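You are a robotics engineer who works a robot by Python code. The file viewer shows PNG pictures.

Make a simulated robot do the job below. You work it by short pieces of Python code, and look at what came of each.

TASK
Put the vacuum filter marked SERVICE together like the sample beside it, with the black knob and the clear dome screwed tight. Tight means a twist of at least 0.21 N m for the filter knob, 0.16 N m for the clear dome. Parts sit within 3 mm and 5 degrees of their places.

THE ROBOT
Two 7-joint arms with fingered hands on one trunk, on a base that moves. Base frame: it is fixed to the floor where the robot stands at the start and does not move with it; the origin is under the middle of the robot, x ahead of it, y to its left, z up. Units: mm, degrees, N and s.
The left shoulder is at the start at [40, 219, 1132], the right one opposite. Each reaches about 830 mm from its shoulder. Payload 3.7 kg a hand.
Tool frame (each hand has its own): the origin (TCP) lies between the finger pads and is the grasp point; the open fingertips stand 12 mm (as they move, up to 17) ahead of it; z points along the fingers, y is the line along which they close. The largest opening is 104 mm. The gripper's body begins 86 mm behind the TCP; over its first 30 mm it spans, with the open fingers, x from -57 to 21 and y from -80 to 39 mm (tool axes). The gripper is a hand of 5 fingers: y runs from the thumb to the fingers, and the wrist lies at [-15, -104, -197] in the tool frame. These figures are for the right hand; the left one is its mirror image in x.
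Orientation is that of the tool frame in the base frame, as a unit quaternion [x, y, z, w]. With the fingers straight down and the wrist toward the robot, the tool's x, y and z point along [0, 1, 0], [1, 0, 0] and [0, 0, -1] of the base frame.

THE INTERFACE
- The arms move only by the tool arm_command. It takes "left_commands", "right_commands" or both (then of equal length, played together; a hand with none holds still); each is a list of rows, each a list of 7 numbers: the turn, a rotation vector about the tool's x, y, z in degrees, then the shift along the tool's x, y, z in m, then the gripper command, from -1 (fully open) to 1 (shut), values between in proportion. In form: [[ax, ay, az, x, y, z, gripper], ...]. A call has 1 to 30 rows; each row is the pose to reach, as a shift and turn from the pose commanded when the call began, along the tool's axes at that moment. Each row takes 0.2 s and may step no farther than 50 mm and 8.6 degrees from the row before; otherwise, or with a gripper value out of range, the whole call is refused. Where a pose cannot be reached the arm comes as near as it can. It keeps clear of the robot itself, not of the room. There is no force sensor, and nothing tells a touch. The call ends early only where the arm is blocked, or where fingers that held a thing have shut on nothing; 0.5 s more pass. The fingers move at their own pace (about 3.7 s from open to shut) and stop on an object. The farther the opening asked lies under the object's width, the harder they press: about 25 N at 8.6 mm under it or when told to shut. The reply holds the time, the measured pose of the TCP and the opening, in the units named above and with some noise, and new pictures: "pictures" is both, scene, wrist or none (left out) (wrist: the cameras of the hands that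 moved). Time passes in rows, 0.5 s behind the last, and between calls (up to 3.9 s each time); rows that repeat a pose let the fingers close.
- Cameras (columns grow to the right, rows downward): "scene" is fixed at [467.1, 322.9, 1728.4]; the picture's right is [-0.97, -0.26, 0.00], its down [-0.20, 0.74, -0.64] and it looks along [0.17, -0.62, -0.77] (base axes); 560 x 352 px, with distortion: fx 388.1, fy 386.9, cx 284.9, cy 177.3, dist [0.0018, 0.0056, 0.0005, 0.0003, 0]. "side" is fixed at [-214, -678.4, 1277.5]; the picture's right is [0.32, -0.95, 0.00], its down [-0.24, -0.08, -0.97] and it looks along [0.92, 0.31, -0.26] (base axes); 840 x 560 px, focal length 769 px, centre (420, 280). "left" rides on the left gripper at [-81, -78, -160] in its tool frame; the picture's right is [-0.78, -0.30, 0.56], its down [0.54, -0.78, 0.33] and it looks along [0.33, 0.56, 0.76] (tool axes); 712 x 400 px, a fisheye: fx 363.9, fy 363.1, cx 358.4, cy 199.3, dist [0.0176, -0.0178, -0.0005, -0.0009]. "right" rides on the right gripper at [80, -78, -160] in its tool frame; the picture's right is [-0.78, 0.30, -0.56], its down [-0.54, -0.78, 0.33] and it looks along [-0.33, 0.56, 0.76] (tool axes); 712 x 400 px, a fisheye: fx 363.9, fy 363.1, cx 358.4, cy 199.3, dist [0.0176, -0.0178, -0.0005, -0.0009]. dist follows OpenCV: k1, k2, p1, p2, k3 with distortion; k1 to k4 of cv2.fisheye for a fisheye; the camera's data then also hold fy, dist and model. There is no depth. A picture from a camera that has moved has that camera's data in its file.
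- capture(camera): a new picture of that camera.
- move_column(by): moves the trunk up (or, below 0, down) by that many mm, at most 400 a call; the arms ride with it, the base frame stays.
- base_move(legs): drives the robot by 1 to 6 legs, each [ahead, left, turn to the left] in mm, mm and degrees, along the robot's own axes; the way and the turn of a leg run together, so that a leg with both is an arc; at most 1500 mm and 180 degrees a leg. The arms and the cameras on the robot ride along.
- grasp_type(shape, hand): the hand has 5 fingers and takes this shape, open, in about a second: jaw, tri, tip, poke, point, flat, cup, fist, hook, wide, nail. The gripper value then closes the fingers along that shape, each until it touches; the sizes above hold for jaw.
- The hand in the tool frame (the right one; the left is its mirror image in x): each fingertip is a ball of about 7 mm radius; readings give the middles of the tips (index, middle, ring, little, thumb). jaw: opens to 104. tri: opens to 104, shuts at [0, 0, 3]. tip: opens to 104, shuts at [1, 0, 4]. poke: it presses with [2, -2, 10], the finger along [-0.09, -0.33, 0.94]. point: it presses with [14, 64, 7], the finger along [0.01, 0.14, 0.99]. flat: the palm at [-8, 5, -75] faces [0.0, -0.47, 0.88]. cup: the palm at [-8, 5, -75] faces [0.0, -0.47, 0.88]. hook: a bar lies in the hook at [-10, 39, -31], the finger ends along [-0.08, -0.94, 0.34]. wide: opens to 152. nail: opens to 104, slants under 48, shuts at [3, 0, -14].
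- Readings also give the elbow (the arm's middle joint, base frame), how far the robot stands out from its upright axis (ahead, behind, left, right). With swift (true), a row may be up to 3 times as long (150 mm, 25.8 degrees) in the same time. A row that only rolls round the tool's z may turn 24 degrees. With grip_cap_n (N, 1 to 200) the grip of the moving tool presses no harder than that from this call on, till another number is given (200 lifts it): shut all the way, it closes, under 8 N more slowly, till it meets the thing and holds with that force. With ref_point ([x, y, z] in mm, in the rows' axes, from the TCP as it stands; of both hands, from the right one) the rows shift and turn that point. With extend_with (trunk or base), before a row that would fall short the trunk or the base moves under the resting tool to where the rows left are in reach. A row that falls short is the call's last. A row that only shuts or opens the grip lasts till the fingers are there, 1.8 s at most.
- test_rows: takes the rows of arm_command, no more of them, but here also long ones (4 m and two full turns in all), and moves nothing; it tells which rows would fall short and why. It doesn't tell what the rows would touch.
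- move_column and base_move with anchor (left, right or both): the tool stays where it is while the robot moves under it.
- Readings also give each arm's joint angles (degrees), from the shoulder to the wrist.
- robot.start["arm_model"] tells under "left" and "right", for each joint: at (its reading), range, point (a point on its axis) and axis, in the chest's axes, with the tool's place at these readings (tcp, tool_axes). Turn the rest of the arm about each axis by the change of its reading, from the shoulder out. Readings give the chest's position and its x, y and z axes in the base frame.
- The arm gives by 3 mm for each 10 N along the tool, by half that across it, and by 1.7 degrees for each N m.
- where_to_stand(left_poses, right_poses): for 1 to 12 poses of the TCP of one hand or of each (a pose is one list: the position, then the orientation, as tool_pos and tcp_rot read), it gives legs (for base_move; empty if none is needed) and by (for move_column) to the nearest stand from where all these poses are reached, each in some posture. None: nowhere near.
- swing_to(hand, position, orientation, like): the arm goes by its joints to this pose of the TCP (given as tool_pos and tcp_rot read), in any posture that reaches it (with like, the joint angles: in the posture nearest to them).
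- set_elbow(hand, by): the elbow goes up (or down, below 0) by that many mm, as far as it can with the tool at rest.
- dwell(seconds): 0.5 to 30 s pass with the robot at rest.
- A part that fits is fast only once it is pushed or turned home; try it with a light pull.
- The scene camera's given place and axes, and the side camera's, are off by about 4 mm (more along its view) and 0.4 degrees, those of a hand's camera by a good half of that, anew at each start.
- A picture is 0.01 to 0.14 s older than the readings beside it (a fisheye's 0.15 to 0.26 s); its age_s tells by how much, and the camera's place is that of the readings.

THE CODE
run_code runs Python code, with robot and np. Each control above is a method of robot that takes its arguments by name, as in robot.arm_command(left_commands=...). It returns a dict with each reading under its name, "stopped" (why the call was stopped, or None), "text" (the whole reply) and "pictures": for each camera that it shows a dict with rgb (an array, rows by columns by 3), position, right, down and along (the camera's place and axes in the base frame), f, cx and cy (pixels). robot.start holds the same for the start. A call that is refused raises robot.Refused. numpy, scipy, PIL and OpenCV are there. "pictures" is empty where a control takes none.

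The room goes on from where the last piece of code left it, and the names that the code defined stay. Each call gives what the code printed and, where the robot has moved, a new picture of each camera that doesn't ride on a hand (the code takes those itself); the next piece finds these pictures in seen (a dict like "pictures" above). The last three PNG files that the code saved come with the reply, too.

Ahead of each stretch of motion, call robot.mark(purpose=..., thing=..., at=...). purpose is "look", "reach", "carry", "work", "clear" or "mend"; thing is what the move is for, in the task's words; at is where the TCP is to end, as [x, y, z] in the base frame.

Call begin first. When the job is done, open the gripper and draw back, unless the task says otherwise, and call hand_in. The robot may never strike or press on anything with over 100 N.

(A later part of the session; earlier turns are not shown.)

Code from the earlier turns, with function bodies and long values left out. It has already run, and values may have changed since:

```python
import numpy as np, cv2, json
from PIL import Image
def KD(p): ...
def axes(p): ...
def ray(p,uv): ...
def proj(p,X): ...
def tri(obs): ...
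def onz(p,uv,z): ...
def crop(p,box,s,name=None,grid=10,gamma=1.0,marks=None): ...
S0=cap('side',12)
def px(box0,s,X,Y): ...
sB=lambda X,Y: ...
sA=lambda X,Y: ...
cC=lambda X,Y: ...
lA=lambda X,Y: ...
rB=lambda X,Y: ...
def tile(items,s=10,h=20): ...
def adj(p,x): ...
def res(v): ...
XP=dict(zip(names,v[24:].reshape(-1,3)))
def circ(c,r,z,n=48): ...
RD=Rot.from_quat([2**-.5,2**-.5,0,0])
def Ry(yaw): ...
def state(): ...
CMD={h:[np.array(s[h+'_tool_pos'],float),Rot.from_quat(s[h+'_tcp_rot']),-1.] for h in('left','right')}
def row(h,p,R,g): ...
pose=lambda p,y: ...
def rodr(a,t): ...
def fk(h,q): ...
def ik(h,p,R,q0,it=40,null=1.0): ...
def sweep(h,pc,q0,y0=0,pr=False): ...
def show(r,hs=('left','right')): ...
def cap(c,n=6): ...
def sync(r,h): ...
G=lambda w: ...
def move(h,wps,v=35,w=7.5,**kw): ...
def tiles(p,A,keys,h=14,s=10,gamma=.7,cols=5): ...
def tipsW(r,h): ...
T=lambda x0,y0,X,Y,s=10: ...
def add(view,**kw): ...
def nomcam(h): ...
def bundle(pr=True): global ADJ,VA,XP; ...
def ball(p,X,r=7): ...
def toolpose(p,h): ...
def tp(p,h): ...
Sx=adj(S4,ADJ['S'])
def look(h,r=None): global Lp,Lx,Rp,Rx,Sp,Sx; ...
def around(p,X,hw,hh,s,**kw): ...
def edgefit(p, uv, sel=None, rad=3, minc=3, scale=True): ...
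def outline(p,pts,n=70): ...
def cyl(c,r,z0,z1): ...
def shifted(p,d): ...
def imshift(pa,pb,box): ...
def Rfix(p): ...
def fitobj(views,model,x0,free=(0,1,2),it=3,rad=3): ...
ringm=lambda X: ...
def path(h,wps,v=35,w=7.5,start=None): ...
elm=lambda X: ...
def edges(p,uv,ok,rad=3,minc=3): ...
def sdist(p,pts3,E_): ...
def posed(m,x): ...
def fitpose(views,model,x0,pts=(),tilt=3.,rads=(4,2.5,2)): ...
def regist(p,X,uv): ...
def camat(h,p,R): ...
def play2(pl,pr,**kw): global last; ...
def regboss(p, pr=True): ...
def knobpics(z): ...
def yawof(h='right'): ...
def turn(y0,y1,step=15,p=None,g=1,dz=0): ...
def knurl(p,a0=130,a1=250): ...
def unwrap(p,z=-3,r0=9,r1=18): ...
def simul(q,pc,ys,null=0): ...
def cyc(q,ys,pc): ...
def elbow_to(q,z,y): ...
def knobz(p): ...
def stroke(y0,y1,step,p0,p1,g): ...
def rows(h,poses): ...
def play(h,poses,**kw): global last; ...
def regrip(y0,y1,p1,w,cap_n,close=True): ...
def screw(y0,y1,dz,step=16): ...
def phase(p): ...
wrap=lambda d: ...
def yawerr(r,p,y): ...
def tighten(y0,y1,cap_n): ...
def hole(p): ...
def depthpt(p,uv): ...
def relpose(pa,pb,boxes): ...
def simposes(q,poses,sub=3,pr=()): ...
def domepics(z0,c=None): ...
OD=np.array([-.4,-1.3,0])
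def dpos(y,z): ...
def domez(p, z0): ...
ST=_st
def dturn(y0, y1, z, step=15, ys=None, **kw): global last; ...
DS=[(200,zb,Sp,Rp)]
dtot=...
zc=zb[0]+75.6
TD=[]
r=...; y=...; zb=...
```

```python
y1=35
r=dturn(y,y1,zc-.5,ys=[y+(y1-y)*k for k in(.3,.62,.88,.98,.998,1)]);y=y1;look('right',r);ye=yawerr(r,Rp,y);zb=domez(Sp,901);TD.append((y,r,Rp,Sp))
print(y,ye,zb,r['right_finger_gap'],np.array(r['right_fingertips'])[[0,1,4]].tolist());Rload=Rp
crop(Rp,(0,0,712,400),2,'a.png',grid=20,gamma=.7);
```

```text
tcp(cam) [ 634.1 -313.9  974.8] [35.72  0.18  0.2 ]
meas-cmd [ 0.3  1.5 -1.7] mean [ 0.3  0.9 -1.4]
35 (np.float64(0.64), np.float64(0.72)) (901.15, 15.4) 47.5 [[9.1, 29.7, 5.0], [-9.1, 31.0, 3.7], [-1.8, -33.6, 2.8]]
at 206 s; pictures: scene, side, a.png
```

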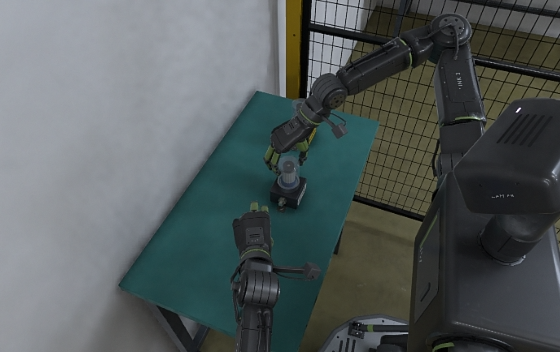

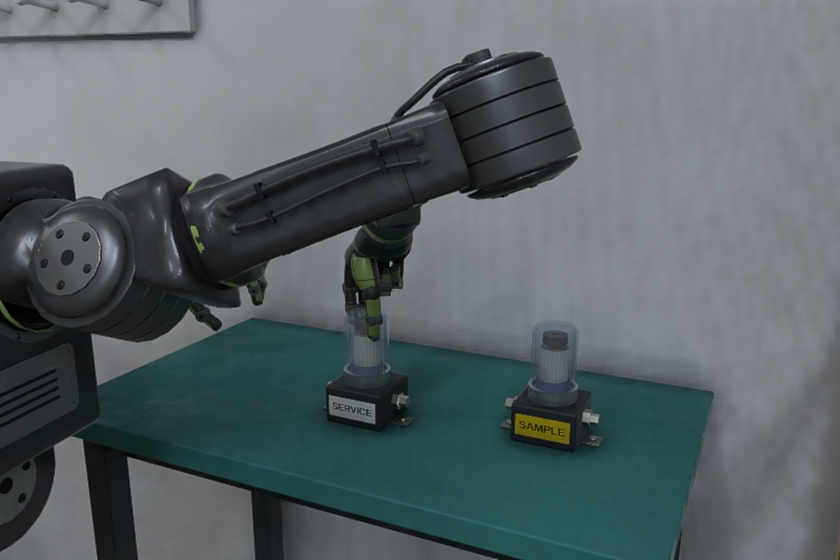

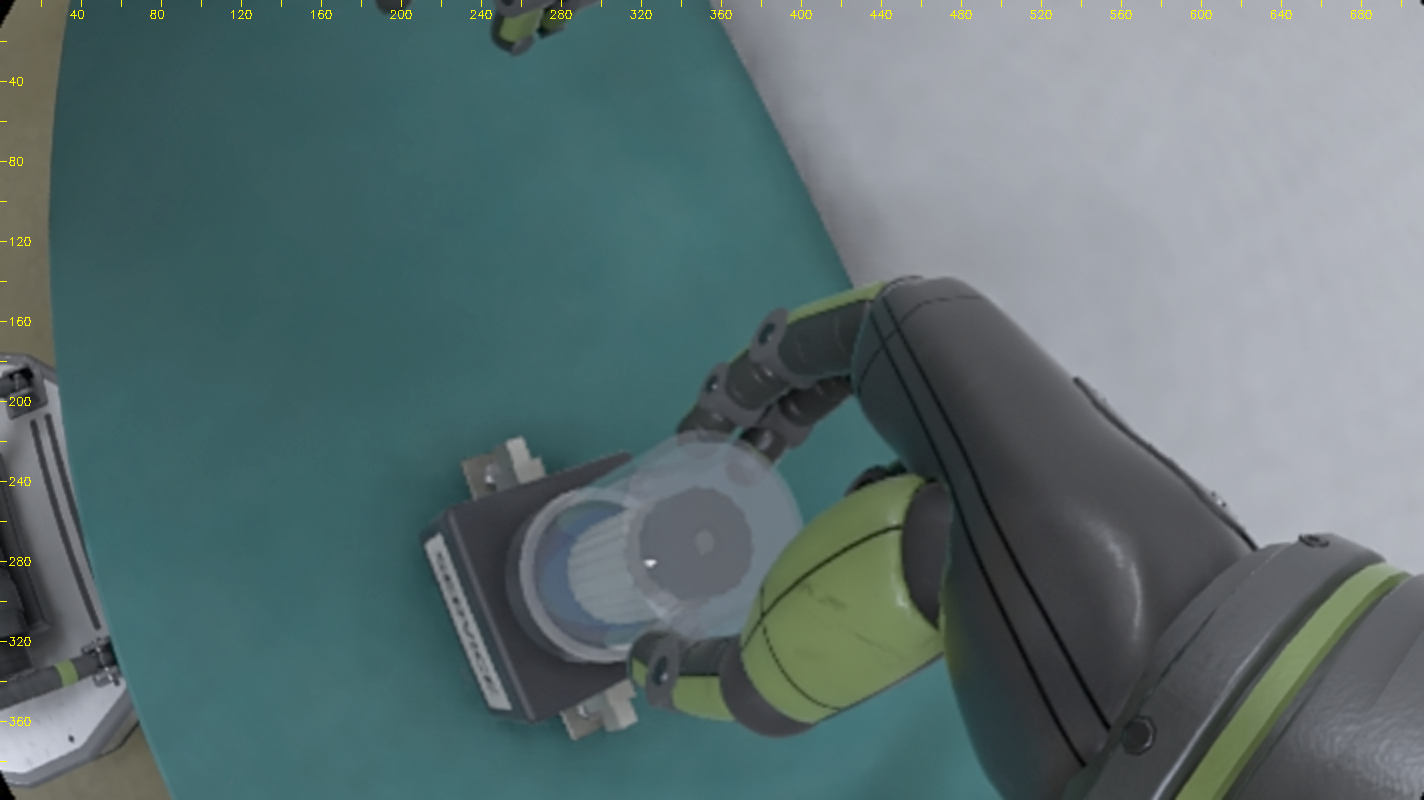

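```python
p=CMD['right'][0];pe=np.array([560,-410,1100.])
robot.mark(purpose='clear',thing='clear dome',at=list(pe))
r=play('right',[[p,Ry(35),G(74)]]);look('right',r);Rfree=Rp;print(yawerr(r,Rp,35),domez(Sp,901))
x=relpose(Rload,Rfree,[(14,196,12,250),(34,338,14,250),(252,234,17,870),(298,356,15,870),(220,274,14,880),(248,344,14,880),(258,16,12,975)]);tq=-x[5]/1.7;print('twist',tq)
if tq>.25:
    r=move('right',[(p+[0,0,45],Ry(35),-1),(p+[-20,-25,90],Ry(35),-1),(pe,Ry(35),-1)],v=25);show(r)
    look('right',r);print('dome',domez(Sp,901))
    print('sample moved',imshift(S0,Sp,(505,395,592,450)),'service moved',imshift(S0,Sp,(326,390,410,432)))
    a=around(Sx,[ST[0],ST[1],925],52,75,7,gamma=.8);b=around(Sx,[*XP['sknob'][:2],925],52,75,7,gamma=.8);Image.fromarray(np.hstack([a,b])).save('a.png')
    Image.fromarray(np.vstack([Lp['rgb'],Rp['rgb']])).save('b.png')
```

```text
tcp(cam) [ 634.4 -314.2  974. ] [35.15 -0.01 -0.29]
meas-cmd [ 0.3 -0.1 -1.8] mean [ 0.2  0.9 -1.5]
(np.float64(0.08), np.float64(0.15)) (901.2, 16.8)
(14, 196) [-2.35 -0.49] 0.95
(34, 338) [-1.17 -0.11] 0.991
(252, 234) [-1.57 -1.11] 0.972
(220, 274) [-1.22 -0.53] 0.99
(248, 344) [-0.78 -0.62] 0.984
(258, 16) [-2.43 -1.87] 0.97
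shift,turn [ 0.36 -0.56 -0.18 -0.35 -0.08 -0.58] sd [0.05 0.04 0.09 0.02 0.01 0.02] cost 2.6
twist 0.3409150660694348
t 209.8 stopped None base [209.7, -43.4, -0.1] chest [213.3, -49.2, 1131.1]
left [646.5, -117.8, 971.5] yaw,ty,tx [-70.97 -11.28 -30.03] gap 52.7 
  q [74.2, 37.6, -80.7, 116.6, 59.3, -27.7, 20.8] elbow [501.4, 348.1, 1061.2] 
  tips [[-8.4, 33.6, 4.2], [9.1, 33.0, 3.7], [24.5, -7.1, -56.9], [36.0, -8.4, -61.7], [0.3, -33.4, 2.9]]
right [559.1, -409.8, 1098.6] yaw,ty,tx [35.08 -0.1  -0.05] gap 97.3 
  q [9.6, 86.6, 28.5, 116.4, 108.2, -88.3, -3.5] elbow [270.3, -584.0, 1127.0] 
  tips [[9.0, 57.6, 3.0], [-9.6, 58.7, 4.4], [-25.5, -7.1, -55.6], [-37.2, -8.3, -62.2], [-0.3, -58.4, 1.9]]
tcp(cam) [ 560.1 -408.7 1098.1] [35.29  0.05 -0.16]
meas-cmd [-0.4  0.7 -1.7] mean [ 0.2  0.9 -1.4]
dome (901.1, 17.7)
sample moved (array([-0.09257404,  0.01231262], dtype=float32), 0.8897311652488978) service moved (array([-0.01047762, -0.04267278], dtype=float32), 0.9901913531979808)
box 314 287 scale 7
box 501 303 scale 7
at 211 s; pictures: scene, side, a.png, b.png
```

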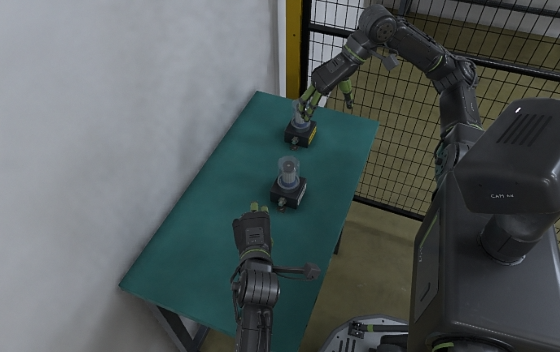

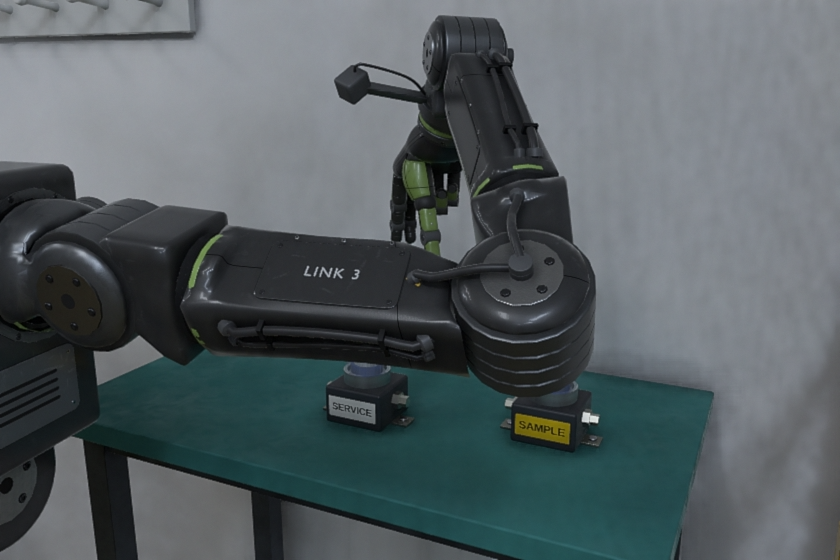

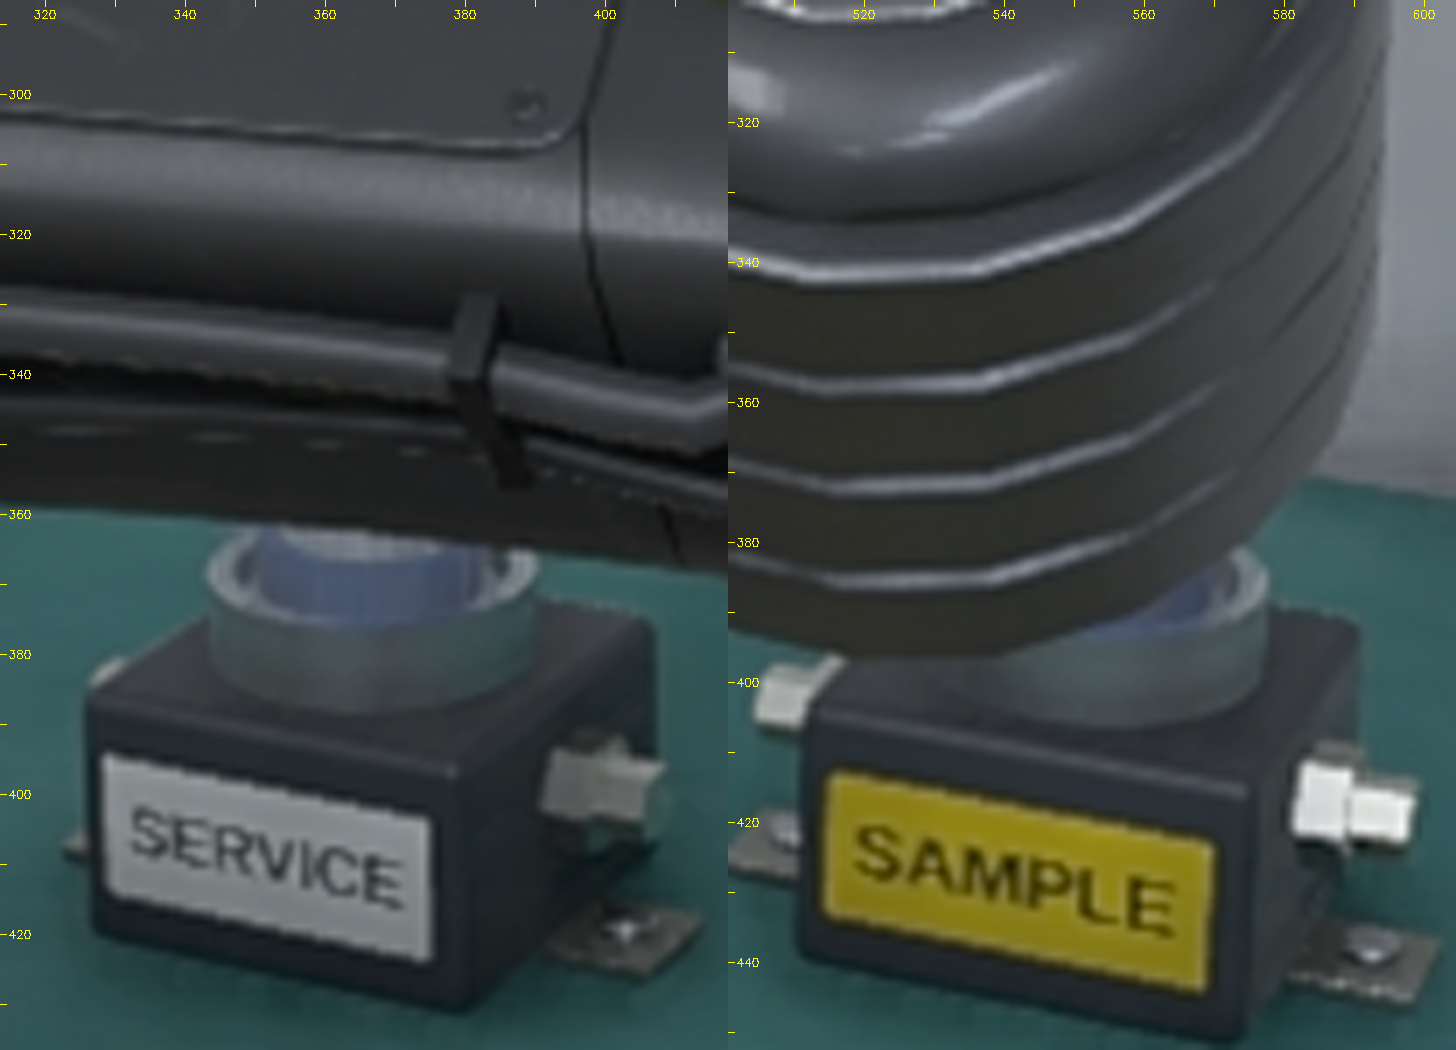

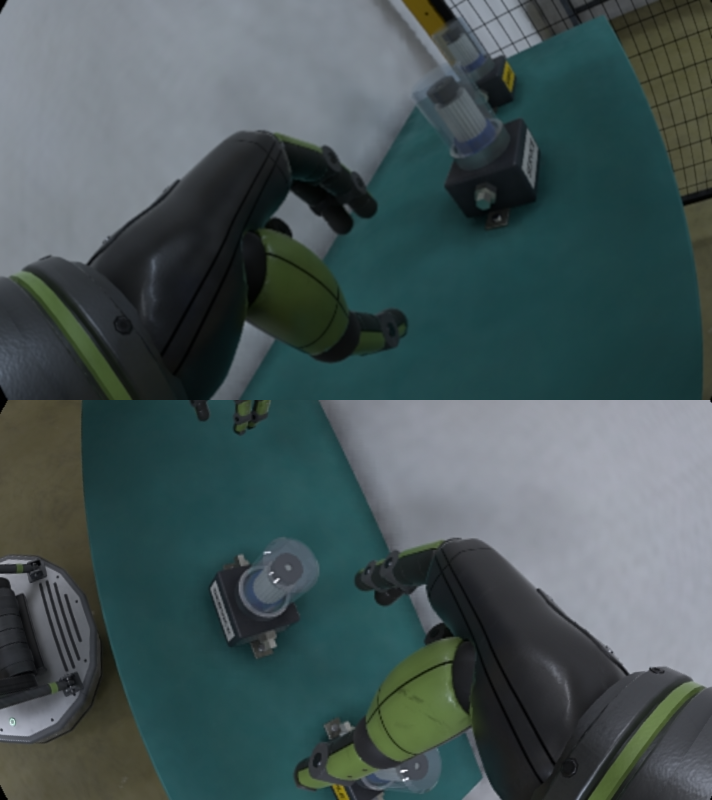

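Request:
hand_in()

```text
Handed in.
```

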